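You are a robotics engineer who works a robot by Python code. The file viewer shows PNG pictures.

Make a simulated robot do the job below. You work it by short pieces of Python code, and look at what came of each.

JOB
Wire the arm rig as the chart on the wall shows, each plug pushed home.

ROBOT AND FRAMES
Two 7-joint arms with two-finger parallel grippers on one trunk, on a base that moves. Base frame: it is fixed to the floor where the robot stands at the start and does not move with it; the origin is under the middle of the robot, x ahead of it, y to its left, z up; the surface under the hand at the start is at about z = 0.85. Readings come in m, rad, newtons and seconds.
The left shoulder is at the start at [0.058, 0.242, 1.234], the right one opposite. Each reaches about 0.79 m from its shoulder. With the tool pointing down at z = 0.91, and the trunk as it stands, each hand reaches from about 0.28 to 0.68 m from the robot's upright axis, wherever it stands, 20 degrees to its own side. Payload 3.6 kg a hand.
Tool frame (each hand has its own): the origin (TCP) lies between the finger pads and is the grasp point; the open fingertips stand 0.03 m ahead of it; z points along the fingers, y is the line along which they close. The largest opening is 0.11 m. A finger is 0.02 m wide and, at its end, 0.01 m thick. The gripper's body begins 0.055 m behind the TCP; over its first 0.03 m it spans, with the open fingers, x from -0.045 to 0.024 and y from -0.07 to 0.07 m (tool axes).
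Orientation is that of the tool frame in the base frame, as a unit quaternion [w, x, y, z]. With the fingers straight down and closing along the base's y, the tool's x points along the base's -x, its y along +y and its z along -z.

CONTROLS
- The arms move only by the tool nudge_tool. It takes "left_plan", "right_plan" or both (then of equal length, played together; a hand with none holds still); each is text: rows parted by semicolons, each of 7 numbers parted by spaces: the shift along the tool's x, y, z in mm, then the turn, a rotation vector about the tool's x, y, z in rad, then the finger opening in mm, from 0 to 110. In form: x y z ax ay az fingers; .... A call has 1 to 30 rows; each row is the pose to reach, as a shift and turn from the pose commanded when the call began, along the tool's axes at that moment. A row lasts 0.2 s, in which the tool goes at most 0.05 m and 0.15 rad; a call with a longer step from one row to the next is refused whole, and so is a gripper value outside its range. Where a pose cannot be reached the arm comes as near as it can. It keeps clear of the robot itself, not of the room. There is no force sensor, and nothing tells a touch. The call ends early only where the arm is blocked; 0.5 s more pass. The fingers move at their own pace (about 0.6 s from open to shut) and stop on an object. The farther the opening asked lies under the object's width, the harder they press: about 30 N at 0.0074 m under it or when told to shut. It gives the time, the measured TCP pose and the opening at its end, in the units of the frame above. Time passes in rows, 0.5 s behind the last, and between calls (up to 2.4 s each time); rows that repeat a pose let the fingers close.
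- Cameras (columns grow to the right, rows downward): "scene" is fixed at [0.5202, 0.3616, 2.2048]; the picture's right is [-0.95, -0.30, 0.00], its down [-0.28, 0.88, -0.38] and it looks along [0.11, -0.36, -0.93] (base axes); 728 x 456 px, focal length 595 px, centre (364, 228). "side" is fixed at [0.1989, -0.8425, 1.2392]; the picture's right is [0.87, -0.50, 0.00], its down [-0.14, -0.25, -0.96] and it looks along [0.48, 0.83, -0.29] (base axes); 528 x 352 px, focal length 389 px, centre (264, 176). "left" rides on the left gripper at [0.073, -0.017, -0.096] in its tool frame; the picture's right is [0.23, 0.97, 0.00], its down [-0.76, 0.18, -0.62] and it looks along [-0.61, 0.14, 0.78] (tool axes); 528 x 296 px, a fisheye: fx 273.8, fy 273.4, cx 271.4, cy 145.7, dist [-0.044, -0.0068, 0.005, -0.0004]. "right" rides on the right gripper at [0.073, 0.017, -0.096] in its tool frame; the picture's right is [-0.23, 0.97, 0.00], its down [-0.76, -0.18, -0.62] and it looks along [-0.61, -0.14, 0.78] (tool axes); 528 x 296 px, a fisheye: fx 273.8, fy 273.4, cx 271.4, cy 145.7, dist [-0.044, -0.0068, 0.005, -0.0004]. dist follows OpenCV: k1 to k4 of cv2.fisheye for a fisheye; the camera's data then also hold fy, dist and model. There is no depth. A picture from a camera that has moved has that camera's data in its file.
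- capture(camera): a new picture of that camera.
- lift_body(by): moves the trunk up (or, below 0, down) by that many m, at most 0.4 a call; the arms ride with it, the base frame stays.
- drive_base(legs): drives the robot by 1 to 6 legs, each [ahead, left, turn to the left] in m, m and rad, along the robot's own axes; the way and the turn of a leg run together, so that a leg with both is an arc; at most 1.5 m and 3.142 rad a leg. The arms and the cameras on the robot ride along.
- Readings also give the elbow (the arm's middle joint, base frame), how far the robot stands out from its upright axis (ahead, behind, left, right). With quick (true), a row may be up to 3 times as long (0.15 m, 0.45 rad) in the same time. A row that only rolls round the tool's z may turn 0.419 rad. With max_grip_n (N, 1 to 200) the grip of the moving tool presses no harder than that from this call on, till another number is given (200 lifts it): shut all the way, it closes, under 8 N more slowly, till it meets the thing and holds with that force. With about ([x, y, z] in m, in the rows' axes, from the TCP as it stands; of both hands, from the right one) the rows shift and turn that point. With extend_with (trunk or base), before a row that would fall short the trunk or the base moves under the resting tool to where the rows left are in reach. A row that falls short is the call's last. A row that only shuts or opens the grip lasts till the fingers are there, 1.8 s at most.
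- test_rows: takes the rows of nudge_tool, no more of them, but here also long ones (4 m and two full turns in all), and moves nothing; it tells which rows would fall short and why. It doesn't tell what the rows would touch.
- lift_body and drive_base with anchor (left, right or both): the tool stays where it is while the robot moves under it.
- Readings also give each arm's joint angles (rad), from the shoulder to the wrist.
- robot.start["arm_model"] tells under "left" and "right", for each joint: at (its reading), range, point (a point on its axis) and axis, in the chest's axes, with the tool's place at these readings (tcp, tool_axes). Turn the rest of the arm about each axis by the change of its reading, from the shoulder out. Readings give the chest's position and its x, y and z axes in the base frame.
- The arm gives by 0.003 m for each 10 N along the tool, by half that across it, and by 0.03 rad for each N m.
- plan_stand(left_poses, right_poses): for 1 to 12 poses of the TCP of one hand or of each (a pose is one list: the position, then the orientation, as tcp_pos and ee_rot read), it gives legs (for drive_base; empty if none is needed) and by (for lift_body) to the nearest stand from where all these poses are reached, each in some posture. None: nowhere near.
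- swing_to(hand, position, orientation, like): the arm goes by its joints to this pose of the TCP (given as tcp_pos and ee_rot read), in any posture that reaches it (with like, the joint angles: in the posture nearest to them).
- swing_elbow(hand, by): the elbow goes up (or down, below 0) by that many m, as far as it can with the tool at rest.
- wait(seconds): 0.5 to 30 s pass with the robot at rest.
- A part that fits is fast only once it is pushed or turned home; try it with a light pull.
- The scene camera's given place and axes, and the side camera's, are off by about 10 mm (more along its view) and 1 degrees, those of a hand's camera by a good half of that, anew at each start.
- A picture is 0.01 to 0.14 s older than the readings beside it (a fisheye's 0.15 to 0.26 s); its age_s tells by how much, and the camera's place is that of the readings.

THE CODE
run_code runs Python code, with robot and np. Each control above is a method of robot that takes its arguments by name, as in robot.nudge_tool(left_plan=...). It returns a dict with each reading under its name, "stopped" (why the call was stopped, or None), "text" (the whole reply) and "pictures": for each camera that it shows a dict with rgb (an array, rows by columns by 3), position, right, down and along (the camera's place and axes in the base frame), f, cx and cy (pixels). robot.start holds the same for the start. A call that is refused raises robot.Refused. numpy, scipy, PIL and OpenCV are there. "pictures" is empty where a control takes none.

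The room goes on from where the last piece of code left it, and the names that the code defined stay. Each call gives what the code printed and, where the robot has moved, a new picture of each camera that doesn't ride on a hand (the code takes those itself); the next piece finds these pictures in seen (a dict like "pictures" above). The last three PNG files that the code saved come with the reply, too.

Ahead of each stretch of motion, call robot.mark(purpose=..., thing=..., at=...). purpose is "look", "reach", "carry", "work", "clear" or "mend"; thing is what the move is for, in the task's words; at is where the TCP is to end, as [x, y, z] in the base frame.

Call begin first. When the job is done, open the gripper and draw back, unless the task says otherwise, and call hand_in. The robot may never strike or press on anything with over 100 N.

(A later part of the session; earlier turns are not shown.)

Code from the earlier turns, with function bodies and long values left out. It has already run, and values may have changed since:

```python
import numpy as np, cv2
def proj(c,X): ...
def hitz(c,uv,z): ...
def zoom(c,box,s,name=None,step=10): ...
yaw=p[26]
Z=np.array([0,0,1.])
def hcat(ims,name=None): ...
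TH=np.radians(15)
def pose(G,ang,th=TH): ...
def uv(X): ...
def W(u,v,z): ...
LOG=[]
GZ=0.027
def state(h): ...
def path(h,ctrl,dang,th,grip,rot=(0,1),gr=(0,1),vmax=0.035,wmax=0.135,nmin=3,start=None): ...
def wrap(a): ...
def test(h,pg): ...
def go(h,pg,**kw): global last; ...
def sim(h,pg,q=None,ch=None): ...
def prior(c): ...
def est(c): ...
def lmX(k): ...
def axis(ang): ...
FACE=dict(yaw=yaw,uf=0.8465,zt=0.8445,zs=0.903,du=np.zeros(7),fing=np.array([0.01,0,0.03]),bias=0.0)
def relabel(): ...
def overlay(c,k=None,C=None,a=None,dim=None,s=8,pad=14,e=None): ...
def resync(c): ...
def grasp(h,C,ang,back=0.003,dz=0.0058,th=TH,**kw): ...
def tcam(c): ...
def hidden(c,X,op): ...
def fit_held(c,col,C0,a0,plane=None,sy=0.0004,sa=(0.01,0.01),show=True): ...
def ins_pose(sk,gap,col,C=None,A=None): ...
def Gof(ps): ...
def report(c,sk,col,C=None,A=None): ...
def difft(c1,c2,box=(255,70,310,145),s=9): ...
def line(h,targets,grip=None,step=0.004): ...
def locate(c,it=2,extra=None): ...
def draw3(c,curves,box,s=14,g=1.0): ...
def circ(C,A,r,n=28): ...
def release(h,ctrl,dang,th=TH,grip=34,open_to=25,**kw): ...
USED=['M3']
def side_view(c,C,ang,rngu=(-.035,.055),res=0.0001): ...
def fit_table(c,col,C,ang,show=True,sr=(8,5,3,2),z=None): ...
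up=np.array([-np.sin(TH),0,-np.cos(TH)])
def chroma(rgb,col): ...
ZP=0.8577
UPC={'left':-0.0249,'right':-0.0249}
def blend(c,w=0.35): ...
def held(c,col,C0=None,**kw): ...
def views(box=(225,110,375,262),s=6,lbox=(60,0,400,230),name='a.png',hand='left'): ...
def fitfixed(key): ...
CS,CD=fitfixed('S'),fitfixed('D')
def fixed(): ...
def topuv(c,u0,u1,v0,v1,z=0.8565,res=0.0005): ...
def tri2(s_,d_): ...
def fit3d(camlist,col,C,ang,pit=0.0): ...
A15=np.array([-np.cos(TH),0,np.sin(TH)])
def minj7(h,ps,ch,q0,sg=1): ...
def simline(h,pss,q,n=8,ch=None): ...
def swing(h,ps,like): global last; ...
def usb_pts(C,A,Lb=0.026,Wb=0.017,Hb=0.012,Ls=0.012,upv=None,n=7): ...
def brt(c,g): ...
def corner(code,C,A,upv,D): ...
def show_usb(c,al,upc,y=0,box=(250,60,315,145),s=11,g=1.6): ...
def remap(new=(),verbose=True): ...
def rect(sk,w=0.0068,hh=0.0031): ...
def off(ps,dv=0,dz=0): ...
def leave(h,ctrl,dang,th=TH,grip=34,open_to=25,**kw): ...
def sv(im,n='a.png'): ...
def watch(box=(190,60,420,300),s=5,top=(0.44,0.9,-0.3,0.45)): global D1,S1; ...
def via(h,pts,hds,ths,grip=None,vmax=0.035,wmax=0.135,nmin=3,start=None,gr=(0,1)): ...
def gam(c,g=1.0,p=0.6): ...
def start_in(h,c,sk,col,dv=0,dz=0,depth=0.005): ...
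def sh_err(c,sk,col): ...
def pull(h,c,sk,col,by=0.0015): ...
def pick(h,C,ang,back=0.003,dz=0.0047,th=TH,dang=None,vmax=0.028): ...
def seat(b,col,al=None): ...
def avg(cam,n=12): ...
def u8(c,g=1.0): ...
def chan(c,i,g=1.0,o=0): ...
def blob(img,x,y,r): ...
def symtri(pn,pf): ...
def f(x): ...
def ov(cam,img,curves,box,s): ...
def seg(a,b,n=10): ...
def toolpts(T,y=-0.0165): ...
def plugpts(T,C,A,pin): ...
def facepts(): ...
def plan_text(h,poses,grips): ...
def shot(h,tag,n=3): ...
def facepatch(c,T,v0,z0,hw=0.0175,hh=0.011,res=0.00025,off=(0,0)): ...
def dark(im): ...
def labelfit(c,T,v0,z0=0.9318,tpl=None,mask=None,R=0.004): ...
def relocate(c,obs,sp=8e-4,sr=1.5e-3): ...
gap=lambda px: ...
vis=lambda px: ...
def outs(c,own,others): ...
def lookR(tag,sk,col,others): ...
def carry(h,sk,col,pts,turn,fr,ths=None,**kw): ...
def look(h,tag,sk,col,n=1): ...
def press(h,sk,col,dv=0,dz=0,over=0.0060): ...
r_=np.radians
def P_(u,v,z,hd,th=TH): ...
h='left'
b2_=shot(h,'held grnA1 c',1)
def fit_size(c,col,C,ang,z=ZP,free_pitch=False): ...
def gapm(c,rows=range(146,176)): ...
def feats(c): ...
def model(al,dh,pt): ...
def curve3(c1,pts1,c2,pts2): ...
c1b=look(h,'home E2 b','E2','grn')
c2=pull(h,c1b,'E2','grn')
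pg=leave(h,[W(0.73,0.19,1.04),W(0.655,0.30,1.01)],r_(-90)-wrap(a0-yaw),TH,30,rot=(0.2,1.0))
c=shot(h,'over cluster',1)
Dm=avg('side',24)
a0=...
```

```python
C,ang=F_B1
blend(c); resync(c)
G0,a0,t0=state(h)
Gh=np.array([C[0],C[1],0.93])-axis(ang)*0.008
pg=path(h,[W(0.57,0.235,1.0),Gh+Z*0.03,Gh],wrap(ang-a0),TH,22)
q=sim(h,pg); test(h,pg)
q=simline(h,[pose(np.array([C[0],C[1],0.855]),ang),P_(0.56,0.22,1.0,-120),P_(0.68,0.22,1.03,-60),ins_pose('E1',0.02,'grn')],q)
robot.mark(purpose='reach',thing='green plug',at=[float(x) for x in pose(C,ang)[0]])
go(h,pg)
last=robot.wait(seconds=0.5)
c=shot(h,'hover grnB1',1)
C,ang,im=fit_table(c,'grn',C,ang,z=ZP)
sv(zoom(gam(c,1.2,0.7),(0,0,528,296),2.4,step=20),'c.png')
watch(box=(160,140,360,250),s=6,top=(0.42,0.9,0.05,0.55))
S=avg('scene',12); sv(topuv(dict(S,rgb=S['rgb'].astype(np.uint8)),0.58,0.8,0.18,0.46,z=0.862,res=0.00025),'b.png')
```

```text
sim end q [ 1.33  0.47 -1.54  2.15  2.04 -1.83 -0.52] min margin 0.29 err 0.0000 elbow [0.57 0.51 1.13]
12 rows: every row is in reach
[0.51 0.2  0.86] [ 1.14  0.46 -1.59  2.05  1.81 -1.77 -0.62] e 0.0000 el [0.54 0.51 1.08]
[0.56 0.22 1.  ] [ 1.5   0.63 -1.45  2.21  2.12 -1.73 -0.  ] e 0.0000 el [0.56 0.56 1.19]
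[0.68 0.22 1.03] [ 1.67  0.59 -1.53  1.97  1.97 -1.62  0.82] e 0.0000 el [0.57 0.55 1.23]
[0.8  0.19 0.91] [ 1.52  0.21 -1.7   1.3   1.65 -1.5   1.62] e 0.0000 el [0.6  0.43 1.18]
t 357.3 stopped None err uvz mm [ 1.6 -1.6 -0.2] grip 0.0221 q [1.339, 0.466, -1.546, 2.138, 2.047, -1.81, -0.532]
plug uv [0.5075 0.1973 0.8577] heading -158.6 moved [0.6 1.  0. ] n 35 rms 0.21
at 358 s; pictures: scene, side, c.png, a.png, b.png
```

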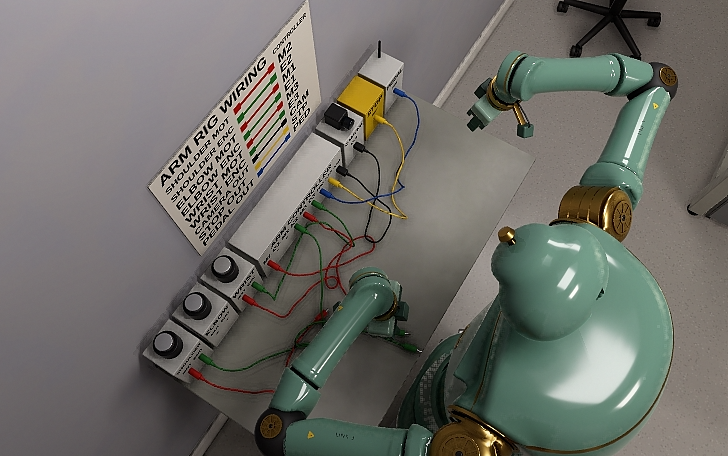

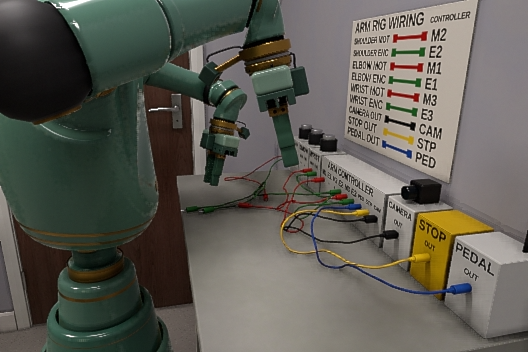

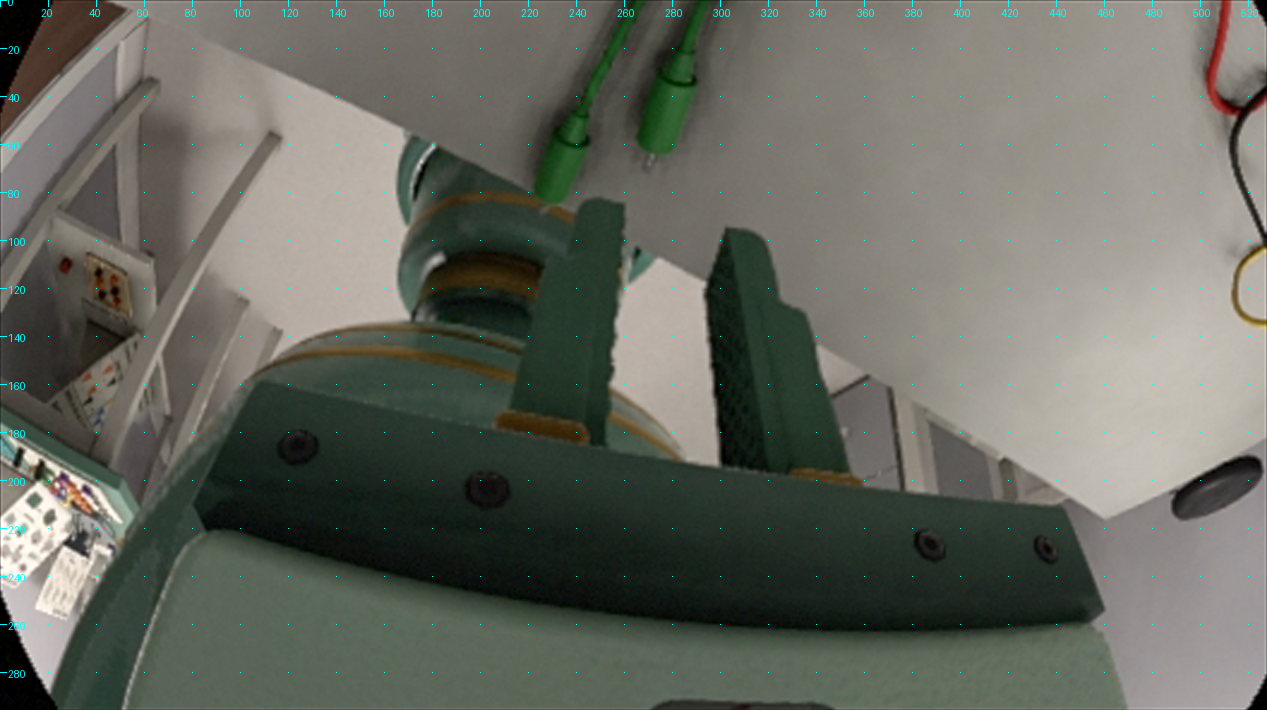

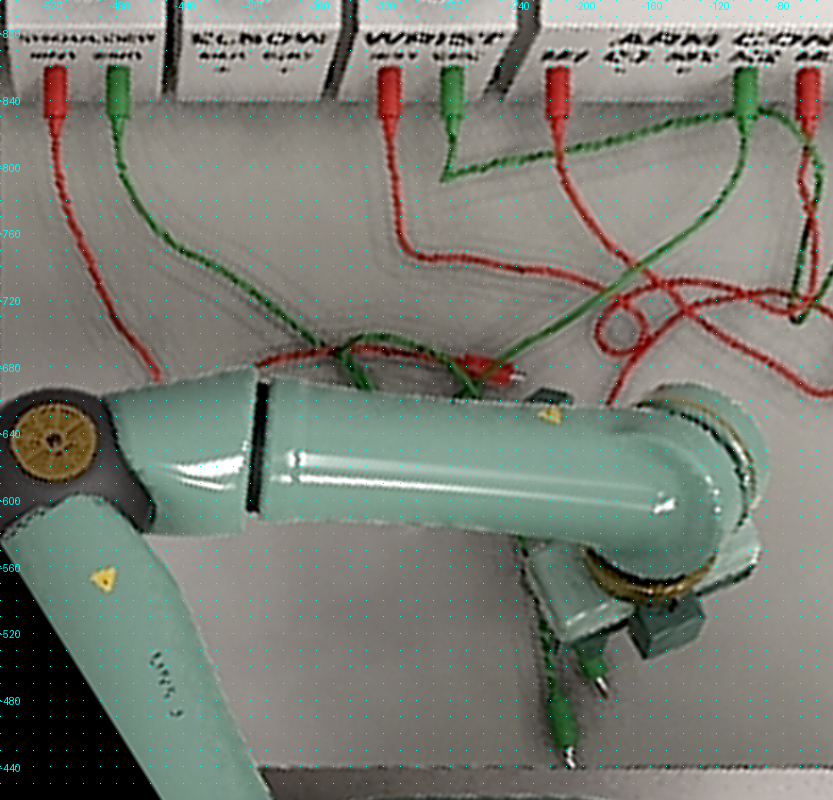

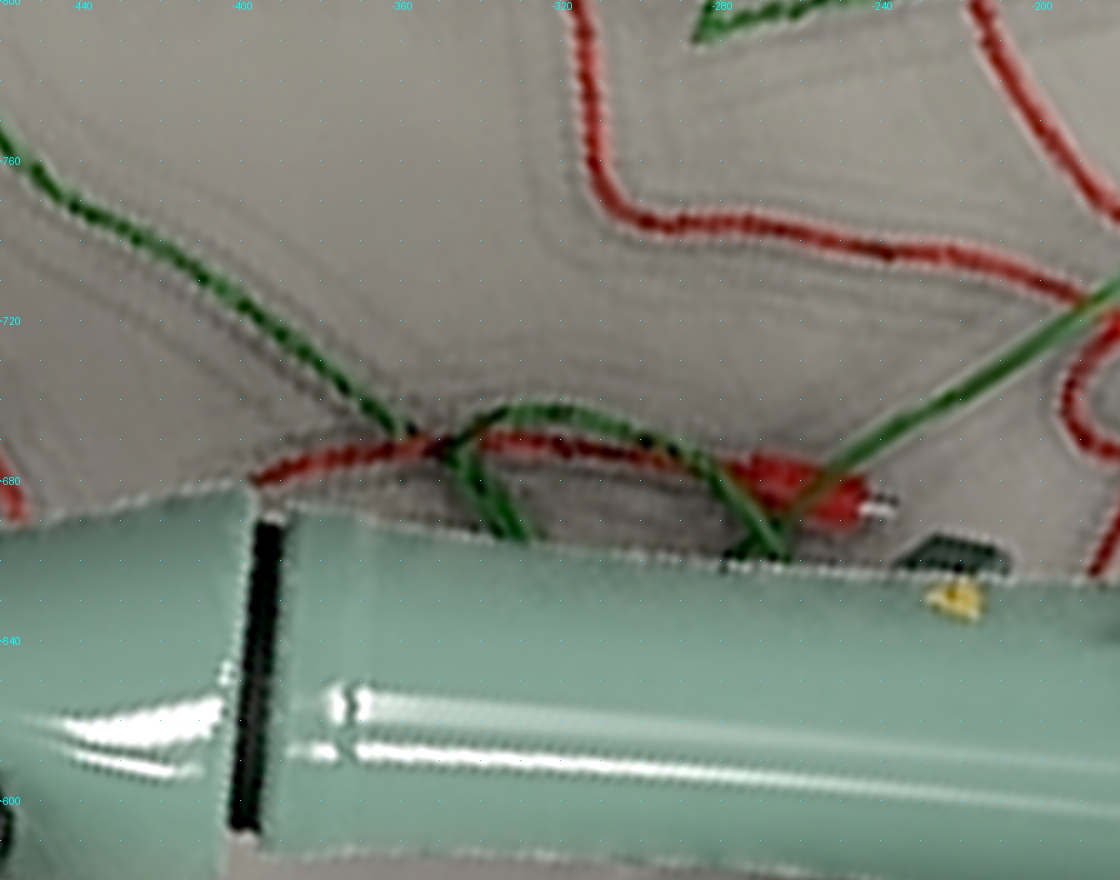

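```python
blend(c); resync(c)
G0,a0,t0=state(h); lat=np.cross(Z,axis(ang)); print(uv(lat).round(2))
G=np.array([C[0],C[1],FACE['zt']+0.0045])-axis(ang)*0.002+lat*0.0015
ps,gs=path(h,[G+Z*0.05,G+Z*0.022,G+Z*0.004],wrap(ang-a0),TH,18.5,rot=(0,0.6),gr=(0,0.01),vmax=0.024,nmin=4)
pe=pose(G,ang,TH); go(h,(ps+[pe,pe],gs+[18.5,0]))
b=shot(h,'held grnB1',1)
r=seat(b,'grn'); print(feats(b))
p0,R0=prior(b); print(uv(p0+GZ*R0[:,2]).round(4),b['grip'])
bA2=[b_ for b_ in LOG if b_['tag']=='held grnA2'][0]
sv(hcat([zoom(gam(x_,1.8,0.55),(255,65,305,145),7) for x_ in (bA2,b2_,b)]),'a.png'); sv(zoom(gam(b,1.4,0.6),(160,20,400,200),4.5),'b.png')
```

```text
[ 0.36 -0.93  0.  ]
t 360.1 stopped None err uvz mm [ 0.7 -0.9  0.7] grip 0.0124 q [1.141, 0.456, -1.581, 2.04, 1.819, -1.773, -0.639]
0.008 held C [-4.64  0.25 27.02] yaw/pitch [-0.002  0.   ] n 9 rms 0.15 along 11.48 
0.0105 held C [-4.65  0.25 27.02] yaw/pitch [-0.002  0.   ] n 9 rms 0.15 along 11.48 
0.013 held C [-4.65  0.25 27.02] yaw/pitch [-0.002  0.001] n 9 rms 0.15 along 11.49 
(np.float64(77.85), np.float64(101.8), np.float64(136.25), np.float64(58.4))
[0.5111 0.1964 0.8559] 0.0124
at 360 s; pictures: scene, side, a.png, b.png
```

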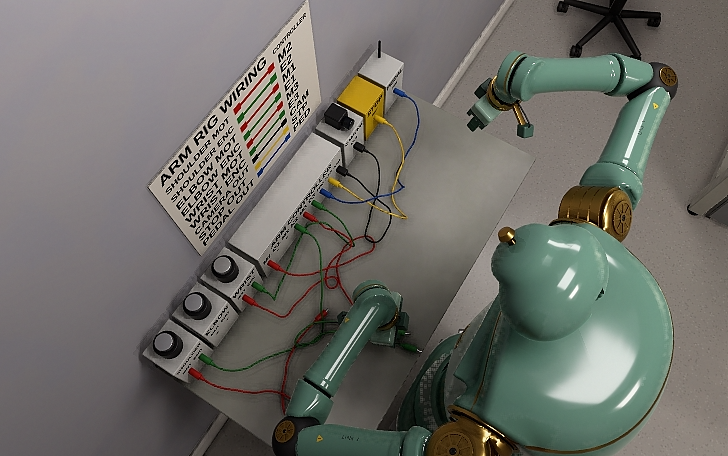

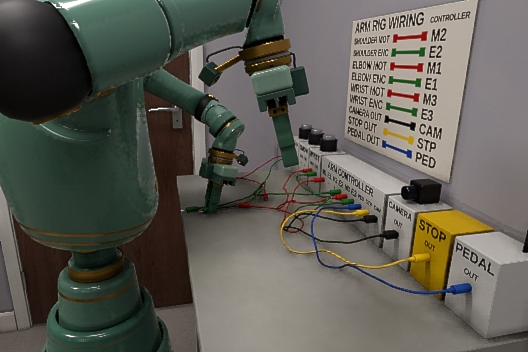

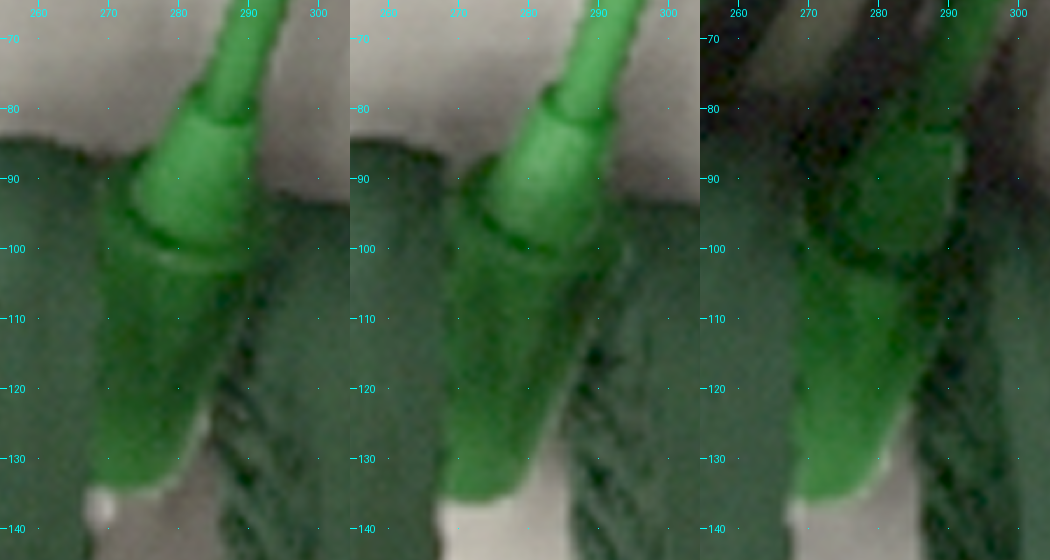

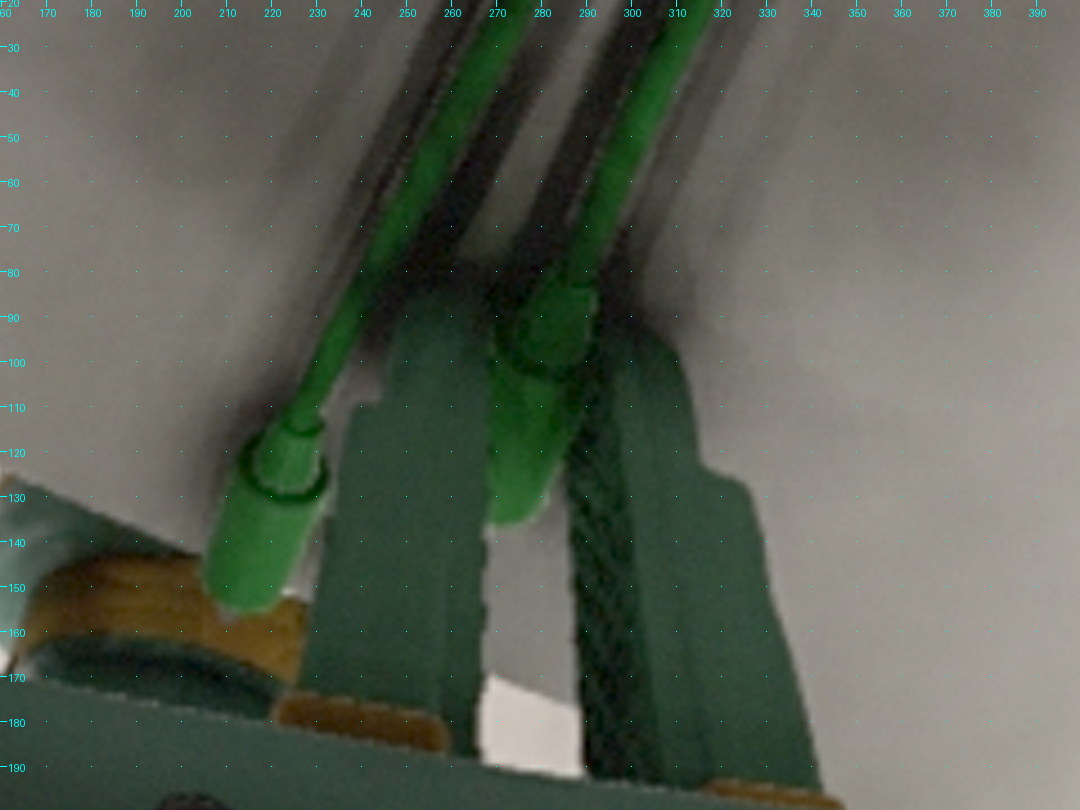

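```python
HA=A15; HC=A15*0.0114+up*UPC[h]
G0,a0,t0=state(h); turn=wrap(yaw-a0); print(np.degrees(turn))
pts=[W(0.520,0.208,0.90),W(0.575,0.235,1.00),W(0.67,0.235,1.05),W(0.75,0.203,0.99),W(0.775,0.192,0.935)]
pg=carry(h,'E1','grn',pts,turn,[0.02,0.22,0.58,0.92,1.0],vmax=0.028)
Hk=W(0.69,0.345,0.865); print([round(float(np.linalg.norm(Gof(p)-Hk)),3) for p in pg[0]])
go(h,pg)
c=look(h,'pre E1','E1','grn'); print(feats(c))
print({k:v.round(2) for k,v in c['rlm'].items()})
sv(zoom(gam(c,1.2,0.7),(0,0,528,296),2.4,step=20),'c.png')
watch(box=(160,140,360,250),s=6,top=(0.42,0.9,0.0,0.6))
```

```text
158.60578491095552
29 rows; lowest 0.861
sim end q [ 1.58  0.2  -1.79  1.32  1.69 -1.44  1.62] min margin 0.34 err 0.0000 elbow [0.6  0.43 1.19]
29 rows: every row is in reach
[0.231, 0.226, 0.22, 0.215, 0.211, 0.209, 0.208, 0.209, 0.21, 0.212, 0.213, 0.215, 0.216, 0.216, 0.216, 0.215, 0.214, 0.212, 0.209, 0.207, 0.204, 0.201, 0.196, 0.191, 0.189, 0.191, 0.192, 0.194, 0.195]
t 366.2 stopped None err uvz mm [-0.7  0.9  1. ] grip 0.0124 q [1.578, 0.209, -1.789, 1.326, 1.682, -1.433, 1.625]
located on ['EM', 'EE', 'M2', 'lE3', 'lPED', 't2'] max res 0.12 shift [-0.6 -0.  -1. ]
shoulder-socket uvz mm [-22.24   0.85   0.48] tip [-8.24  0.81  0.55] axis [ 1.    -0.003  0.005] | vs cmd [-1.4  0.9  0.4]
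(np.float64(78.85), np.float64(101.35), np.float64(136.0), np.float64(57.15))
{'EM': array([-0.07, -0.06]), 'EE': array([-0.03, -0.  ]), 'M2': array([0.12, 0.08]), 'lE3': array([-0.03, -0.05]), 'lPED': array([-0.03, -0.  ]), 't2': array([-0.05, -0.03])}
at 366 s; pictures: scene, side, c.png, b.png, a.png
```

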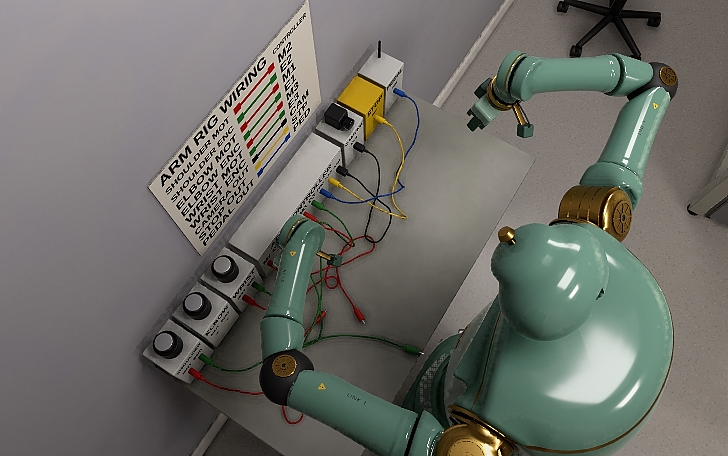

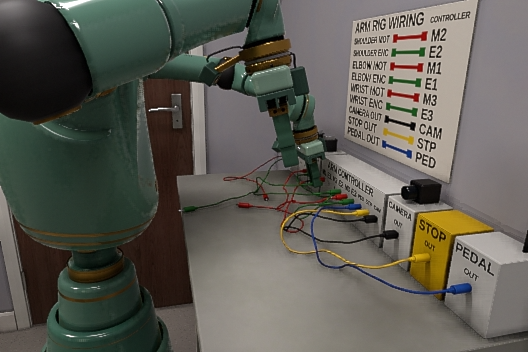

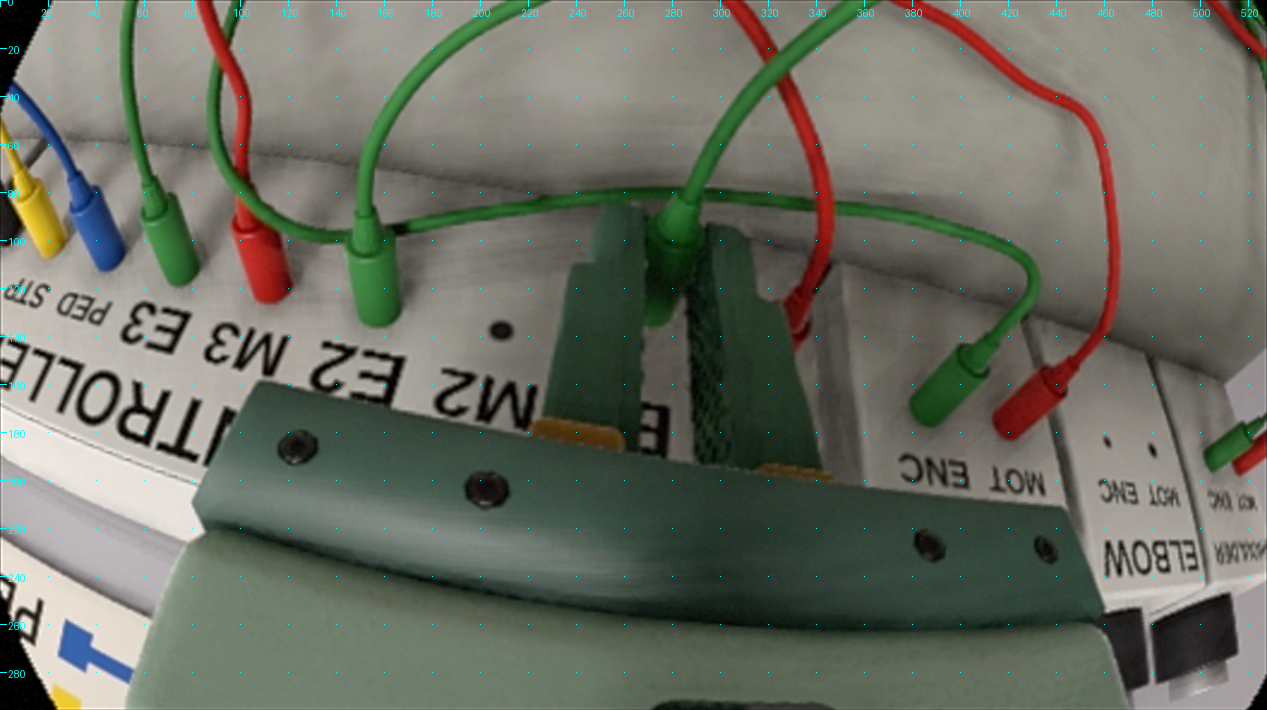

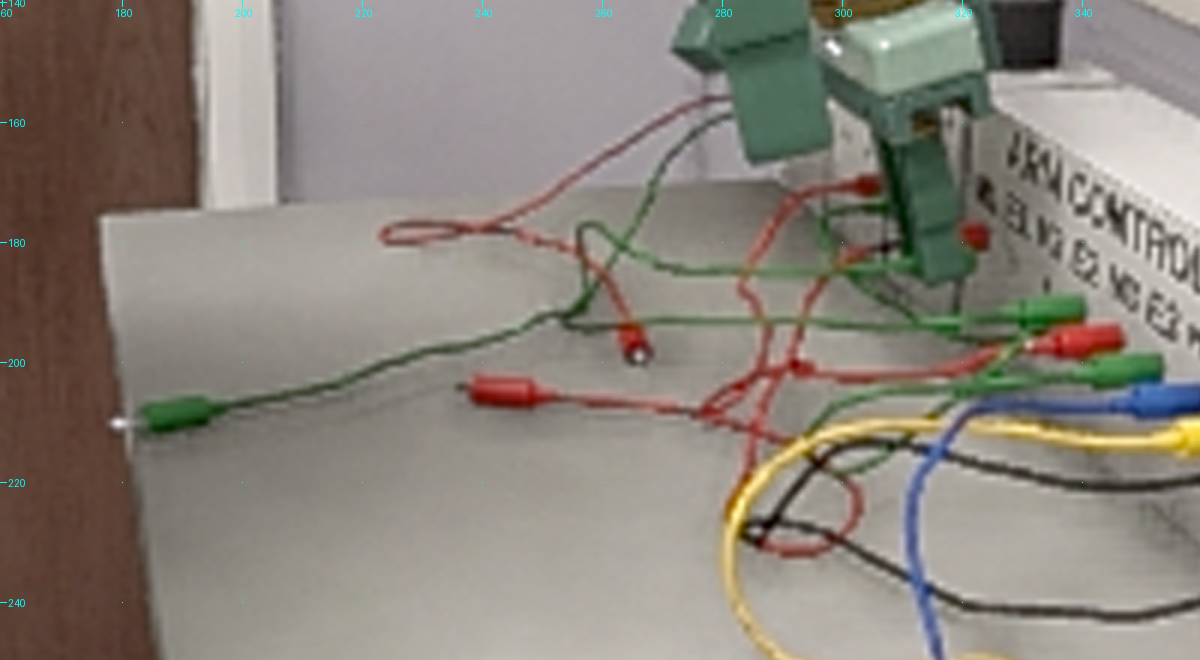

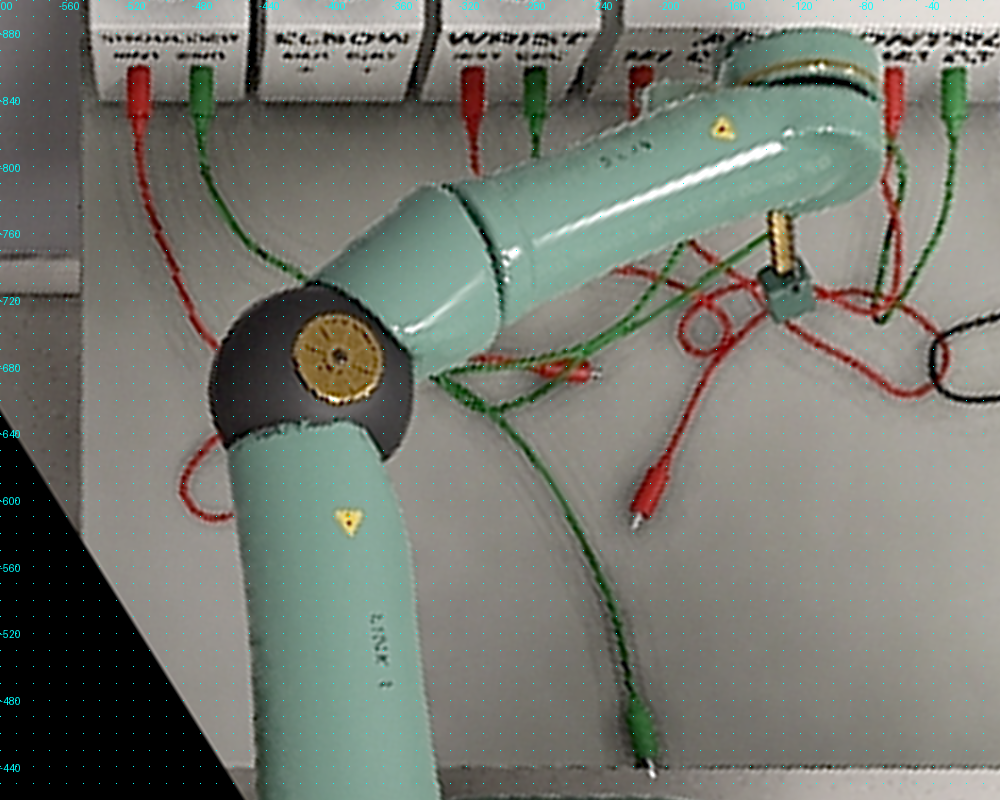

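```python
c=start_in(h,c,'E1','grn',dv=0.0,dz=-0.0003,depth=0.005); print(feats(c))
print({k:v.round(2) for k,v in c['rlm'].items()})
sv(zoom(gam(c,1.3,0.6),(180,60,340,200),6),'a.png')
```

```text
t 367.5 stopped None err uvz mm [ 0.9 -0.9 -0.3] grip 0.0124 q [1.567, 0.178, -1.775, 1.241, 1.703, -1.436, 1.573]
located on ['EM', 'EE', 'M2', 'lE2', 'lM3', 'lE3', 'lPED', 't2'] max res 0.13 shift [-1.8 -0.6  0.1]
shoulder-socket uvz mm [-10.33   0.13   0.17] tip [3.67 0.2  0.13] axis [ 1.     0.005 -0.003] | vs cmd [-1.2 -0.   0.6]
(np.float64(80.0), np.float64(101.55), np.float64(135.7), np.float64(55.7))
{'EM': array([-0.08, -0.04]), 'EE': array([-0.04, -0.02]), 'M2': array([0.11, 0.13]), 'lE2': array([ 0.08, -0.01]), 'lM3': array([-0.  , -0.03]), 'lE3': array([-0.09, -0.04]), 'lPED': array([-0.1 , -0.01]), 't2': array([-0.11, -0.02])}
at 368 s; pictures: scene, side, a.png
```

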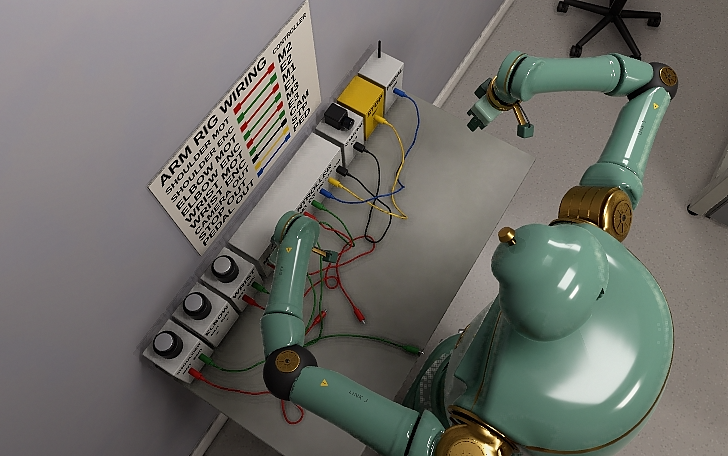

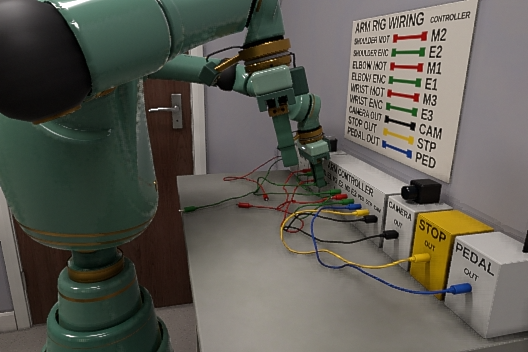

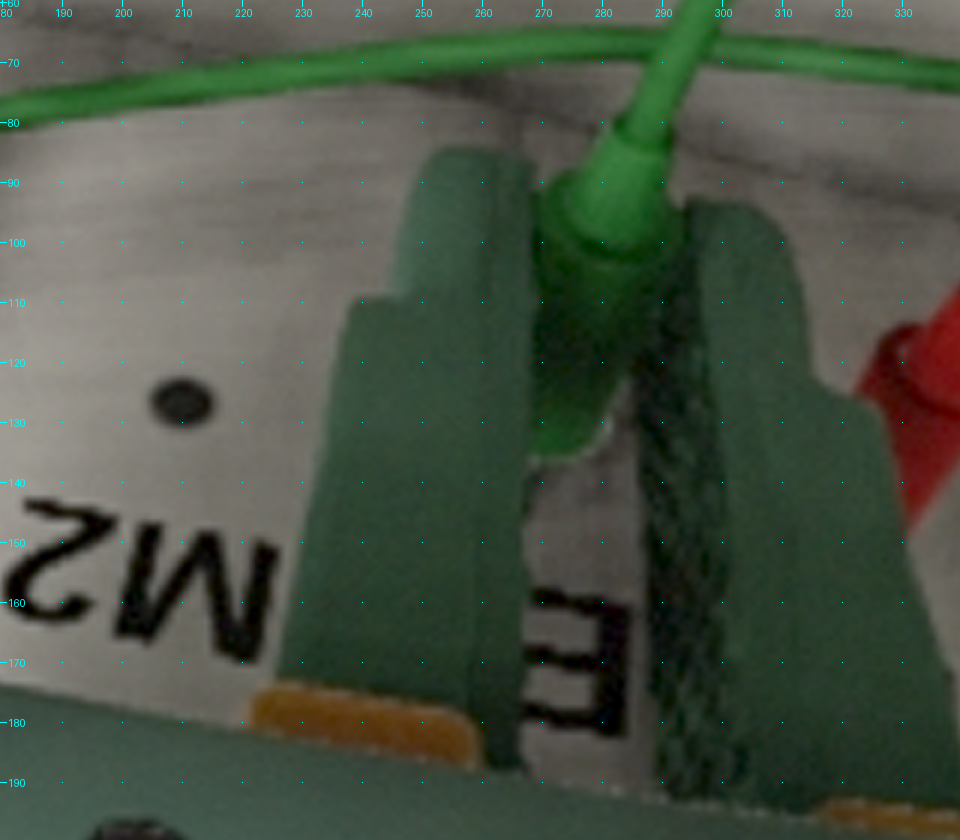

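```python
c1=press(h,'E1','grn',dz=-0.0002); print(feats(c1))
e=sh_err(c1,'E1','grn')[0]
ims=[zoom(gam(c1,1.5,0.6),(140,70,350,170),3)]
if abs(e)<0.9:
    c2=pull(h,c1,'E1','grn'); ims.append(zoom(gam(c2,1.5,0.6),(140,70,350,170),3)); print(feats(c2))
sv(hcat(ims),'c.png')
print(proj(est(c1),np.array([lmX(k)+Z*0.0066 for k in ('E2','E1','M1')])).round(2))
Dm=avg('side',24); sv(zoom(gam(Dm,1.3,0.7),(225,160,335,215),11,step=5),'b.png')
S=avg('scene',12); sv(topuv(dict(S,rgb=S['rgb'].astype(np.uint8)),0.42,0.86,0.1,0.5,res=0.0004),'a.png')
```

```text
t 368.8 stopped None err uvz mm [-5.4 -0.7 -0.2] grip 0.0124 q [1.555, 0.15, -1.758, 1.159, 1.724, -1.44, 1.511]
located on ['EM', 'EE', 'lWE', 'M2', 'lE2', 'lM3', 'lE3', 'lPED', 't2', 't3'] max res 0.11 shift [0.  0.3 0.7]
shoulder-socket uvz mm [0.51 0.07 0.15] tip [14.51  0.13 -0.02] axis [ 1.     0.004 -0.012] | vs cmd [-5.2 -0.1  0.6]
(np.float64(79.45), np.float64(101.35), np.float64(136.6), np.float64(57.15))
t 369.4 stopped None err uvz mm [ 1.1 -0.7 -0.5] grip 0.0124 q [1.559, 0.162, -1.763, 1.19, 1.707, -1.435, 1.534]
located on ['EM', 'EE', 'lWE', 'M2', 'lE2', 'lM3', 'lE3', 'lPED', 't2', 't3'] max res 0.14 shift [0.3 0.8 0.4]
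shoulder-socket uvz mm [0.64 0.05 0.14] tip [14.64  0.11  0.1 ] axis [ 1.     0.004 -0.002] | vs cmd [ 1.4 -0.1  0.4]
(np.float64(79.2), np.float64(101.55), np.float64(136.3), np.float64(57.1))
[[151.48 113.11]
 [269.44 135.55]
 [326.58 146.94]]
at 370 s; pictures: scene, side, c.png, b.png, a.png
```

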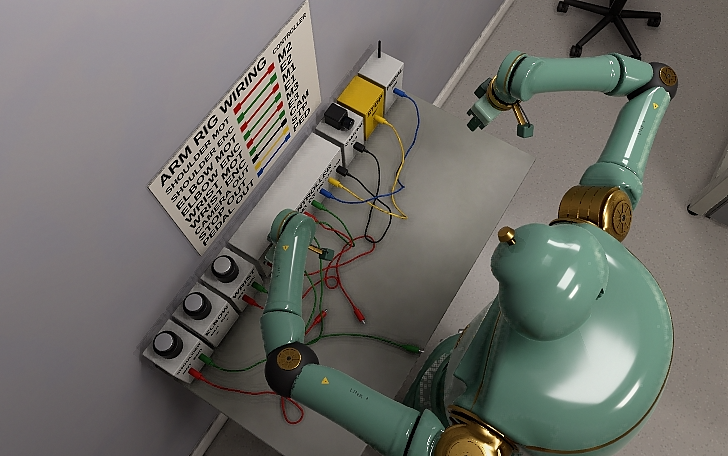

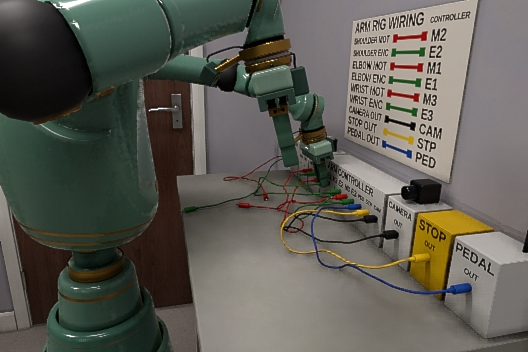

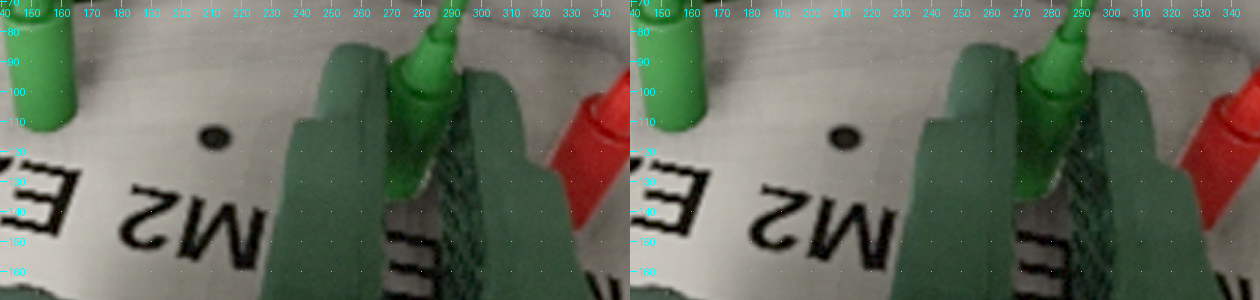

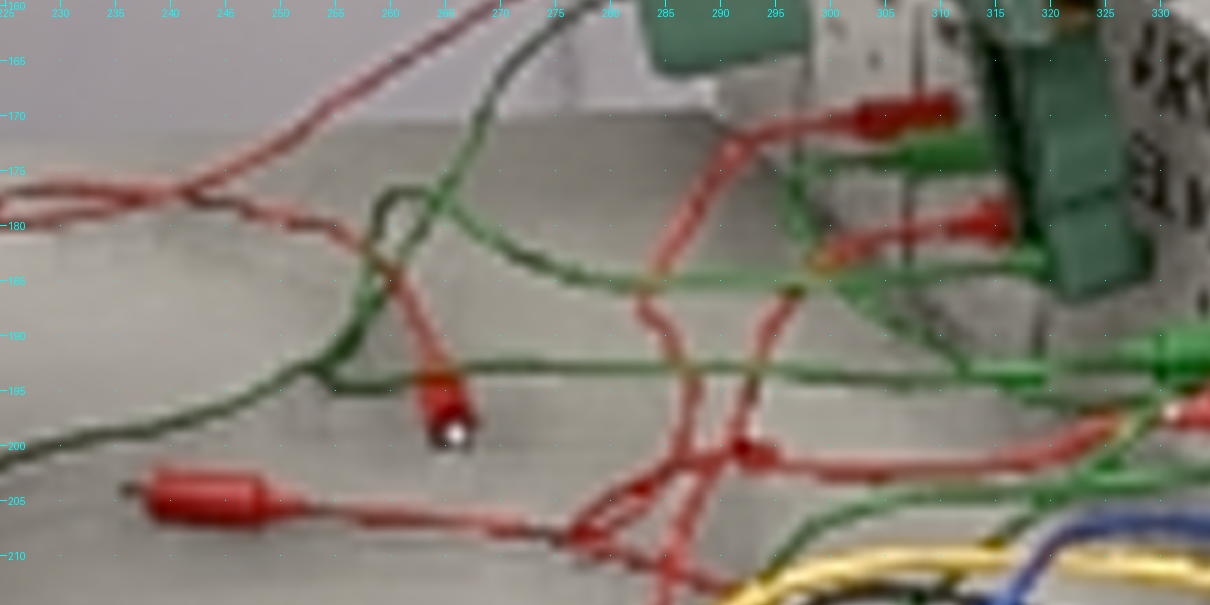

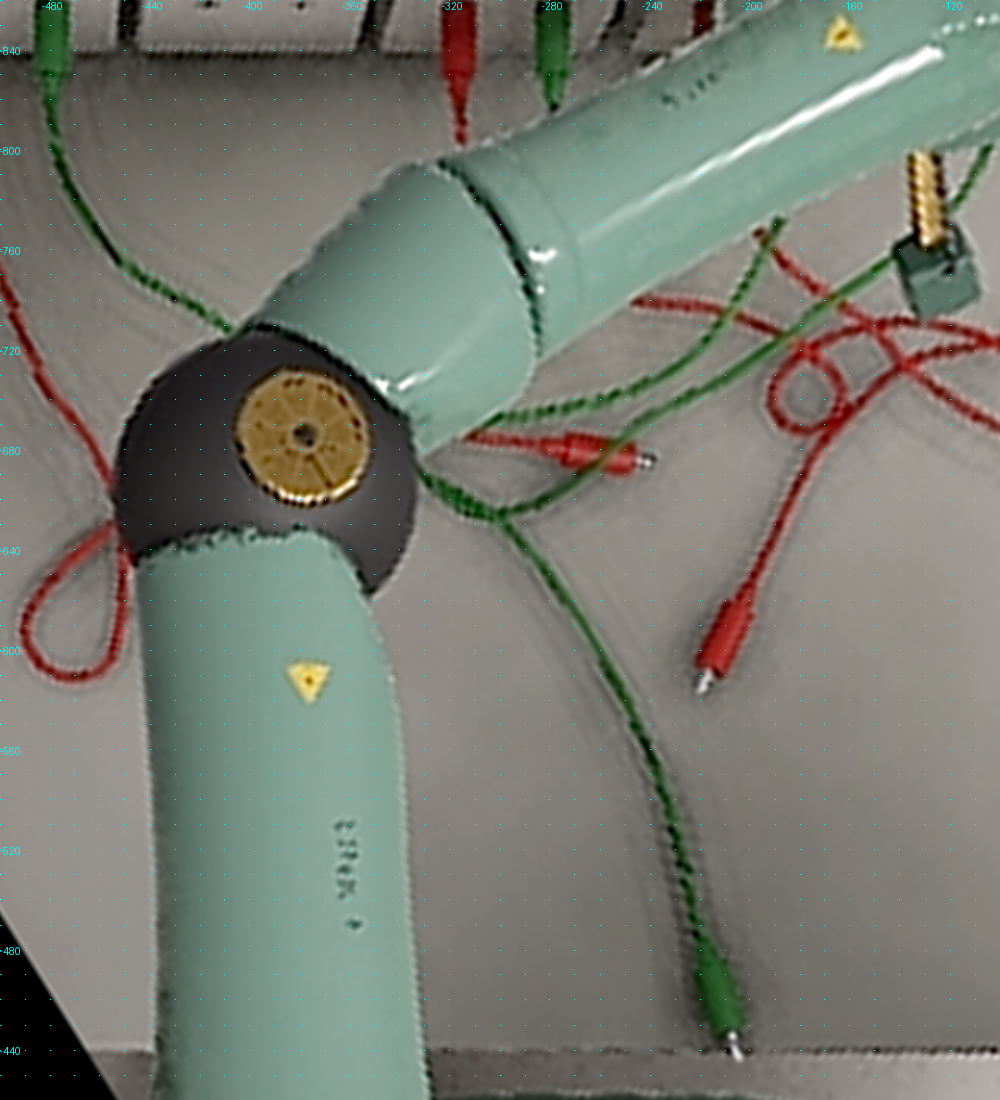

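```python
USED.append('E1')
C=W(0.6785,0.259,ZP); ang=yaw+r_(-98)
G0,a0,t0=state(h)
pg=leave(h,[W(0.70,0.29,1.04),W(0.662,0.305,0.94)],wrap(ang-a0),TH,19,rot=(0.2,0.95))
sim(h,pg); test(h,pg)
robot.mark(purpose='clear',thing='green plug in E1',at=[float(x) for x in pg[0][-1][0]])
go(h,pg)
last=robot.wait(seconds=0.5)
c=shot(h,'hover redA1',1)
C,ang,im=fit_table(c,'red',C,ang,z=ZP)
sv(im,'a.png')
sv(zoom(gam(c,1.2,0.7),(160,0,440,180),4.5,step=10),'c.png')
Dm=avg('side',24); sv(zoom(gam(Dm,1.3,0.7),(225,160,335,215),11,step=5),'b.png')
```

```text
sim end q [ 1.42  0.83 -1.51  1.93  1.97 -1.54 -0.17] min margin 0.56 err 0.0000 elbow [0.52 0.61 1.17]
20 rows: every row is in reach
t 374.2 stopped None err uvz mm [ 1.3 -0.5  0.5] grip 0.0196 q [1.408, 0.824, -1.494, 1.936, 1.963, -1.557, -0.161]
located on ['lWE', 'lM1', 'M2'] max res 0.27 shift [-0.4 -1.3  0. ]
plug uv [0.6784 0.2601 0.8577] heading -98.0 moved [-0.1  1.1  0. ] n 28 rms 0.32
at 375 s; pictures: scene, side, a.png, c.png, b.png
```

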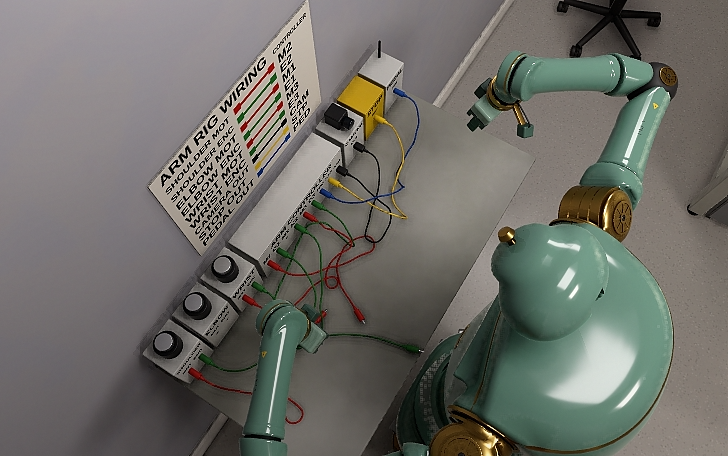

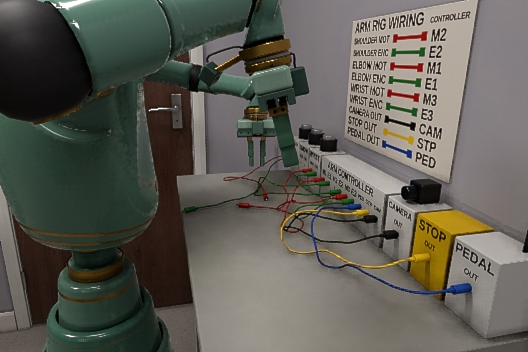

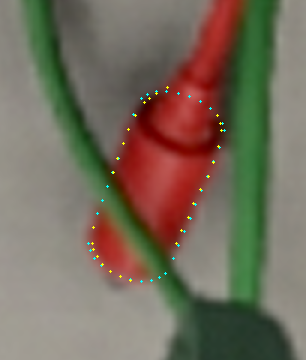

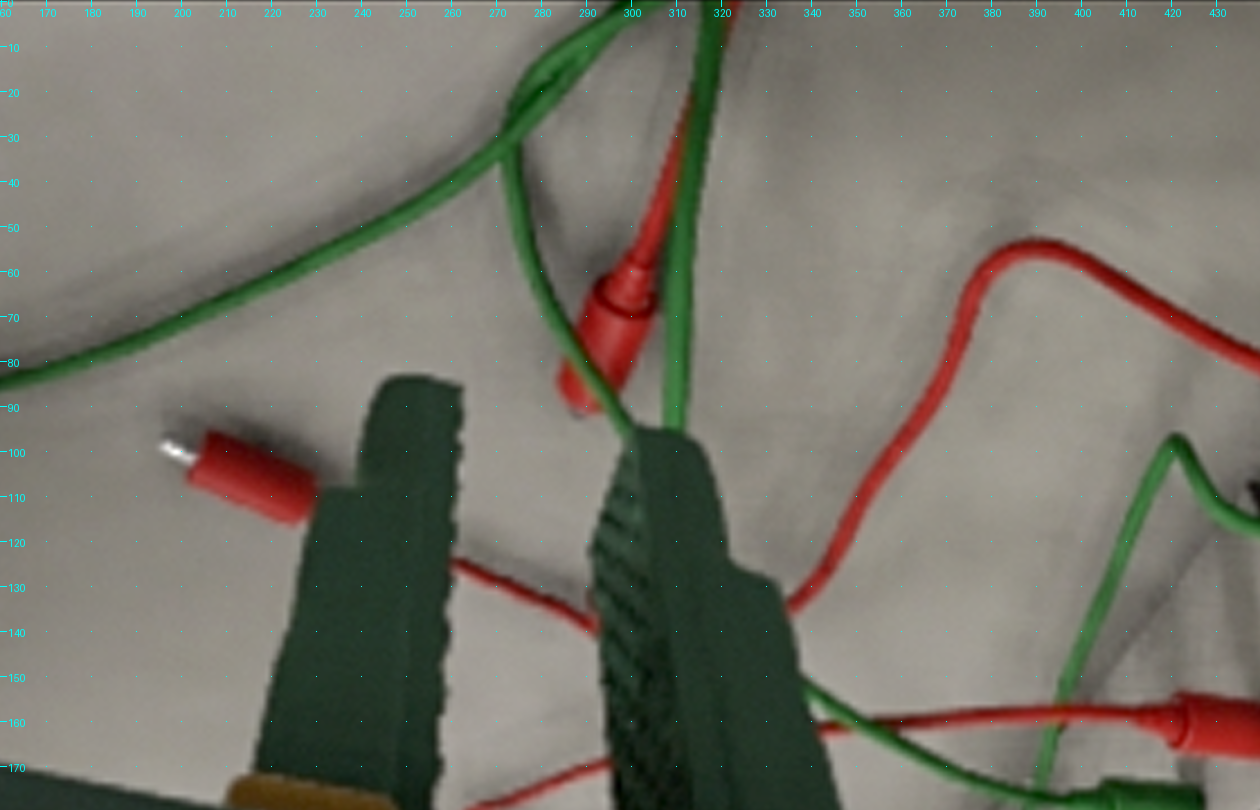

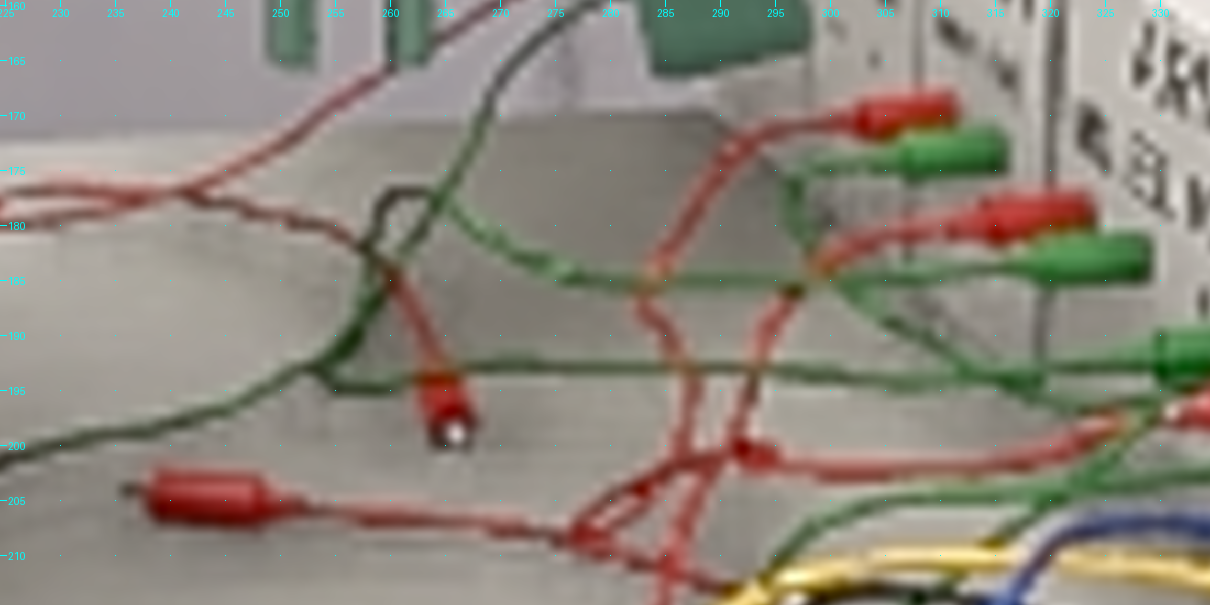

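```python
print('B1 leg'); curve3(est(c),[(318,0),(315.5,20),(313,40),(311,60),(310,80),(309.5,94)],CD,[(259,179.5),(260,177.3),(261.5,176.8),(263.5,177.2),(266,179),(269,181.7),(273,183.7),(277,184.8),(283,185.2),(295,185.2)])
print('A arm'); curve3(est(c),[(274,40),(276,52),(280,64),(285,73),(292,84),(299,95)],CD,[(254,193),(255.5,194.8),(259,194.8),(262,194),(265,193.3),(270,192.8),(280,193),(290,193.2)])
for p_ in [(300,2),(285,12),(275,22),(273,32),(274,40),(276,52),(280,64),(285,73)]: print(p_,uv(hitz(est(c),np.array(p_,float),0.856)).round(4))
print('B2'); 
for p_ in [(297,3),(280,23),(271,33),(250,47)]: print(p_,uv(hitz(est(c),np.array(p_,float),0.861)).round(4))
print('red cable')
for p_ in [(323,0),(313,25),(304,53)]: print(p_,uv(hitz(est(c),np.array(p_,float),0.857)).round(4))
```

```text
B1 leg
(318, 0) [0.6814 0.3462 0.882 ] 0.06
(315.5, 20) [0.681  0.3352 0.891 ] 0.05
(313, 40) [0.6813 0.323  0.8965] 0.06
(311, 60) [0.6822 0.3096 0.9005] 0.03
(310, 80) [0.6844 0.294  0.9025] 0.06
(309.5, 94) [0.6866 0.2805 0.902 ] 0.08
A arm
(274, 40) [0.6568 0.2929 0.854 ] 0.06
(276, 52) [0.6597 0.2823 0.856 ] 0.06
(280, 64) [0.6642 0.2726 0.8595] 0.04
(285, 73) [0.6694 0.2662 0.863 ] 0.05
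(292, 84) [0.6766 0.2585 0.8675] 0.05
(299, 95) [0.6841 0.2497 0.871 ] 0.07
(300, 2) [0.6724 0.3317 0.856 ]
(285, 12) [0.6625 0.3213 0.856 ]
(275, 22) [0.656  0.3113 0.856 ]
(273, 32) [0.6553 0.3018 0.856 ]
(274, 40) [0.6568 0.2942 0.856 ]
(276, 52) [0.6597 0.2823 0.856 ]
(280, 64) [0.6644 0.27   0.856 ]
(285, 73) [0.6699 0.2606 0.856 ]
B2
(297, 3) [0.67   0.3326 0.861 ]
(280, 23) [0.6598 0.3136 0.861 ]
(271, 33) [0.6539 0.3035 0.861 ]
(250, 47) [0.6382 0.2881 0.861 ]
red cable
(323, 0) [0.6887 0.3369 0.857 ]
(313, 25) [0.6852 0.3137 0.857 ]
(304, 53) [0.6828 0.2856 0.857 ]
at 375 s; pictures: none, as the robot has not moved
```

```python
robot.mark(purpose='reach',thing='red plug',at=[float(x) for x in pose(C,ang)[0]])
blend(c); resync(c)
G0,a0,t0=state(h); Gp=np.array([C[0],C[1],FACE['zt']+0.0048])-axis(ang)*0.002
pts=[W(0.654,0.297,0.915),W(0.656,0.295,0.893),W(0.666,0.295,0.877),W(0.681,0.295,0.870),Gp-axis(ang)*0.030+Z*0.003,Gp-axis(ang)*0.016+Z*0.0012,Gp+Z*0.0006]
d=wrap(ang-a0)
pg=via(h,pts,[d]*7,[TH]*7,vmax=0.012)
print([tuple(float(x) for x in uv(Gof(p)).round(4)) for p in pg[0]])
go(h,pg)
c=shot(h,'at redA1',1)
C2,ang2,im=fit_table(c,'red',C,ang,z=ZP)
p0,R0=c['T']; print('G',uv(p0+GZ*R0[:,2]).round(4))
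sv(zoom(gam(c,1.5,0.6),(160,0,400,200),5,step=10),'c.png')
Dm=avg('side',16); sv(zoom(gam(Dm,1.3,0.7),(225,160,335,215),11,step=5),'b.png')
```

```text
[(0.6616, 0.3038, 0.9381), (0.6583, 0.3011, 0.9302), (0.6548, 0.2979, 0.9194), (0.6536, 0.2959, 0.9078), (0.6552, 0.2951, 0.896), (0.6591, 0.2949, 0.8848), (0.6671, 0.295, 0.8764), (0.6782, 0.2951, 0.8723), (0.6831, 0.294, 0.8623), (0.682, 0.2855, 0.8557), (0.6804, 0.2738, 0.8561), (0.6791, 0.265, 0.8557), (0.6787, 0.262, 0.8554)]
t 377.6 stopped None err uvz mm [ 0.5 -0.2  0.1] grip 0.0192 q [1.248, 0.637, -1.522, 1.724, 1.758, -1.428, -0.229]
located on ['lM1'] max res 0.03 shift [-0.4 -0.7  0.7]
plug uv [0.6793 0.2504 0.8577] heading -105.3 moved [ 0.9 -9.7  0. ] n 20 rms 0.56
G [0.6785 0.2614 0.8563]
at 378 s; pictures: scene, side, c.png, b.png
```

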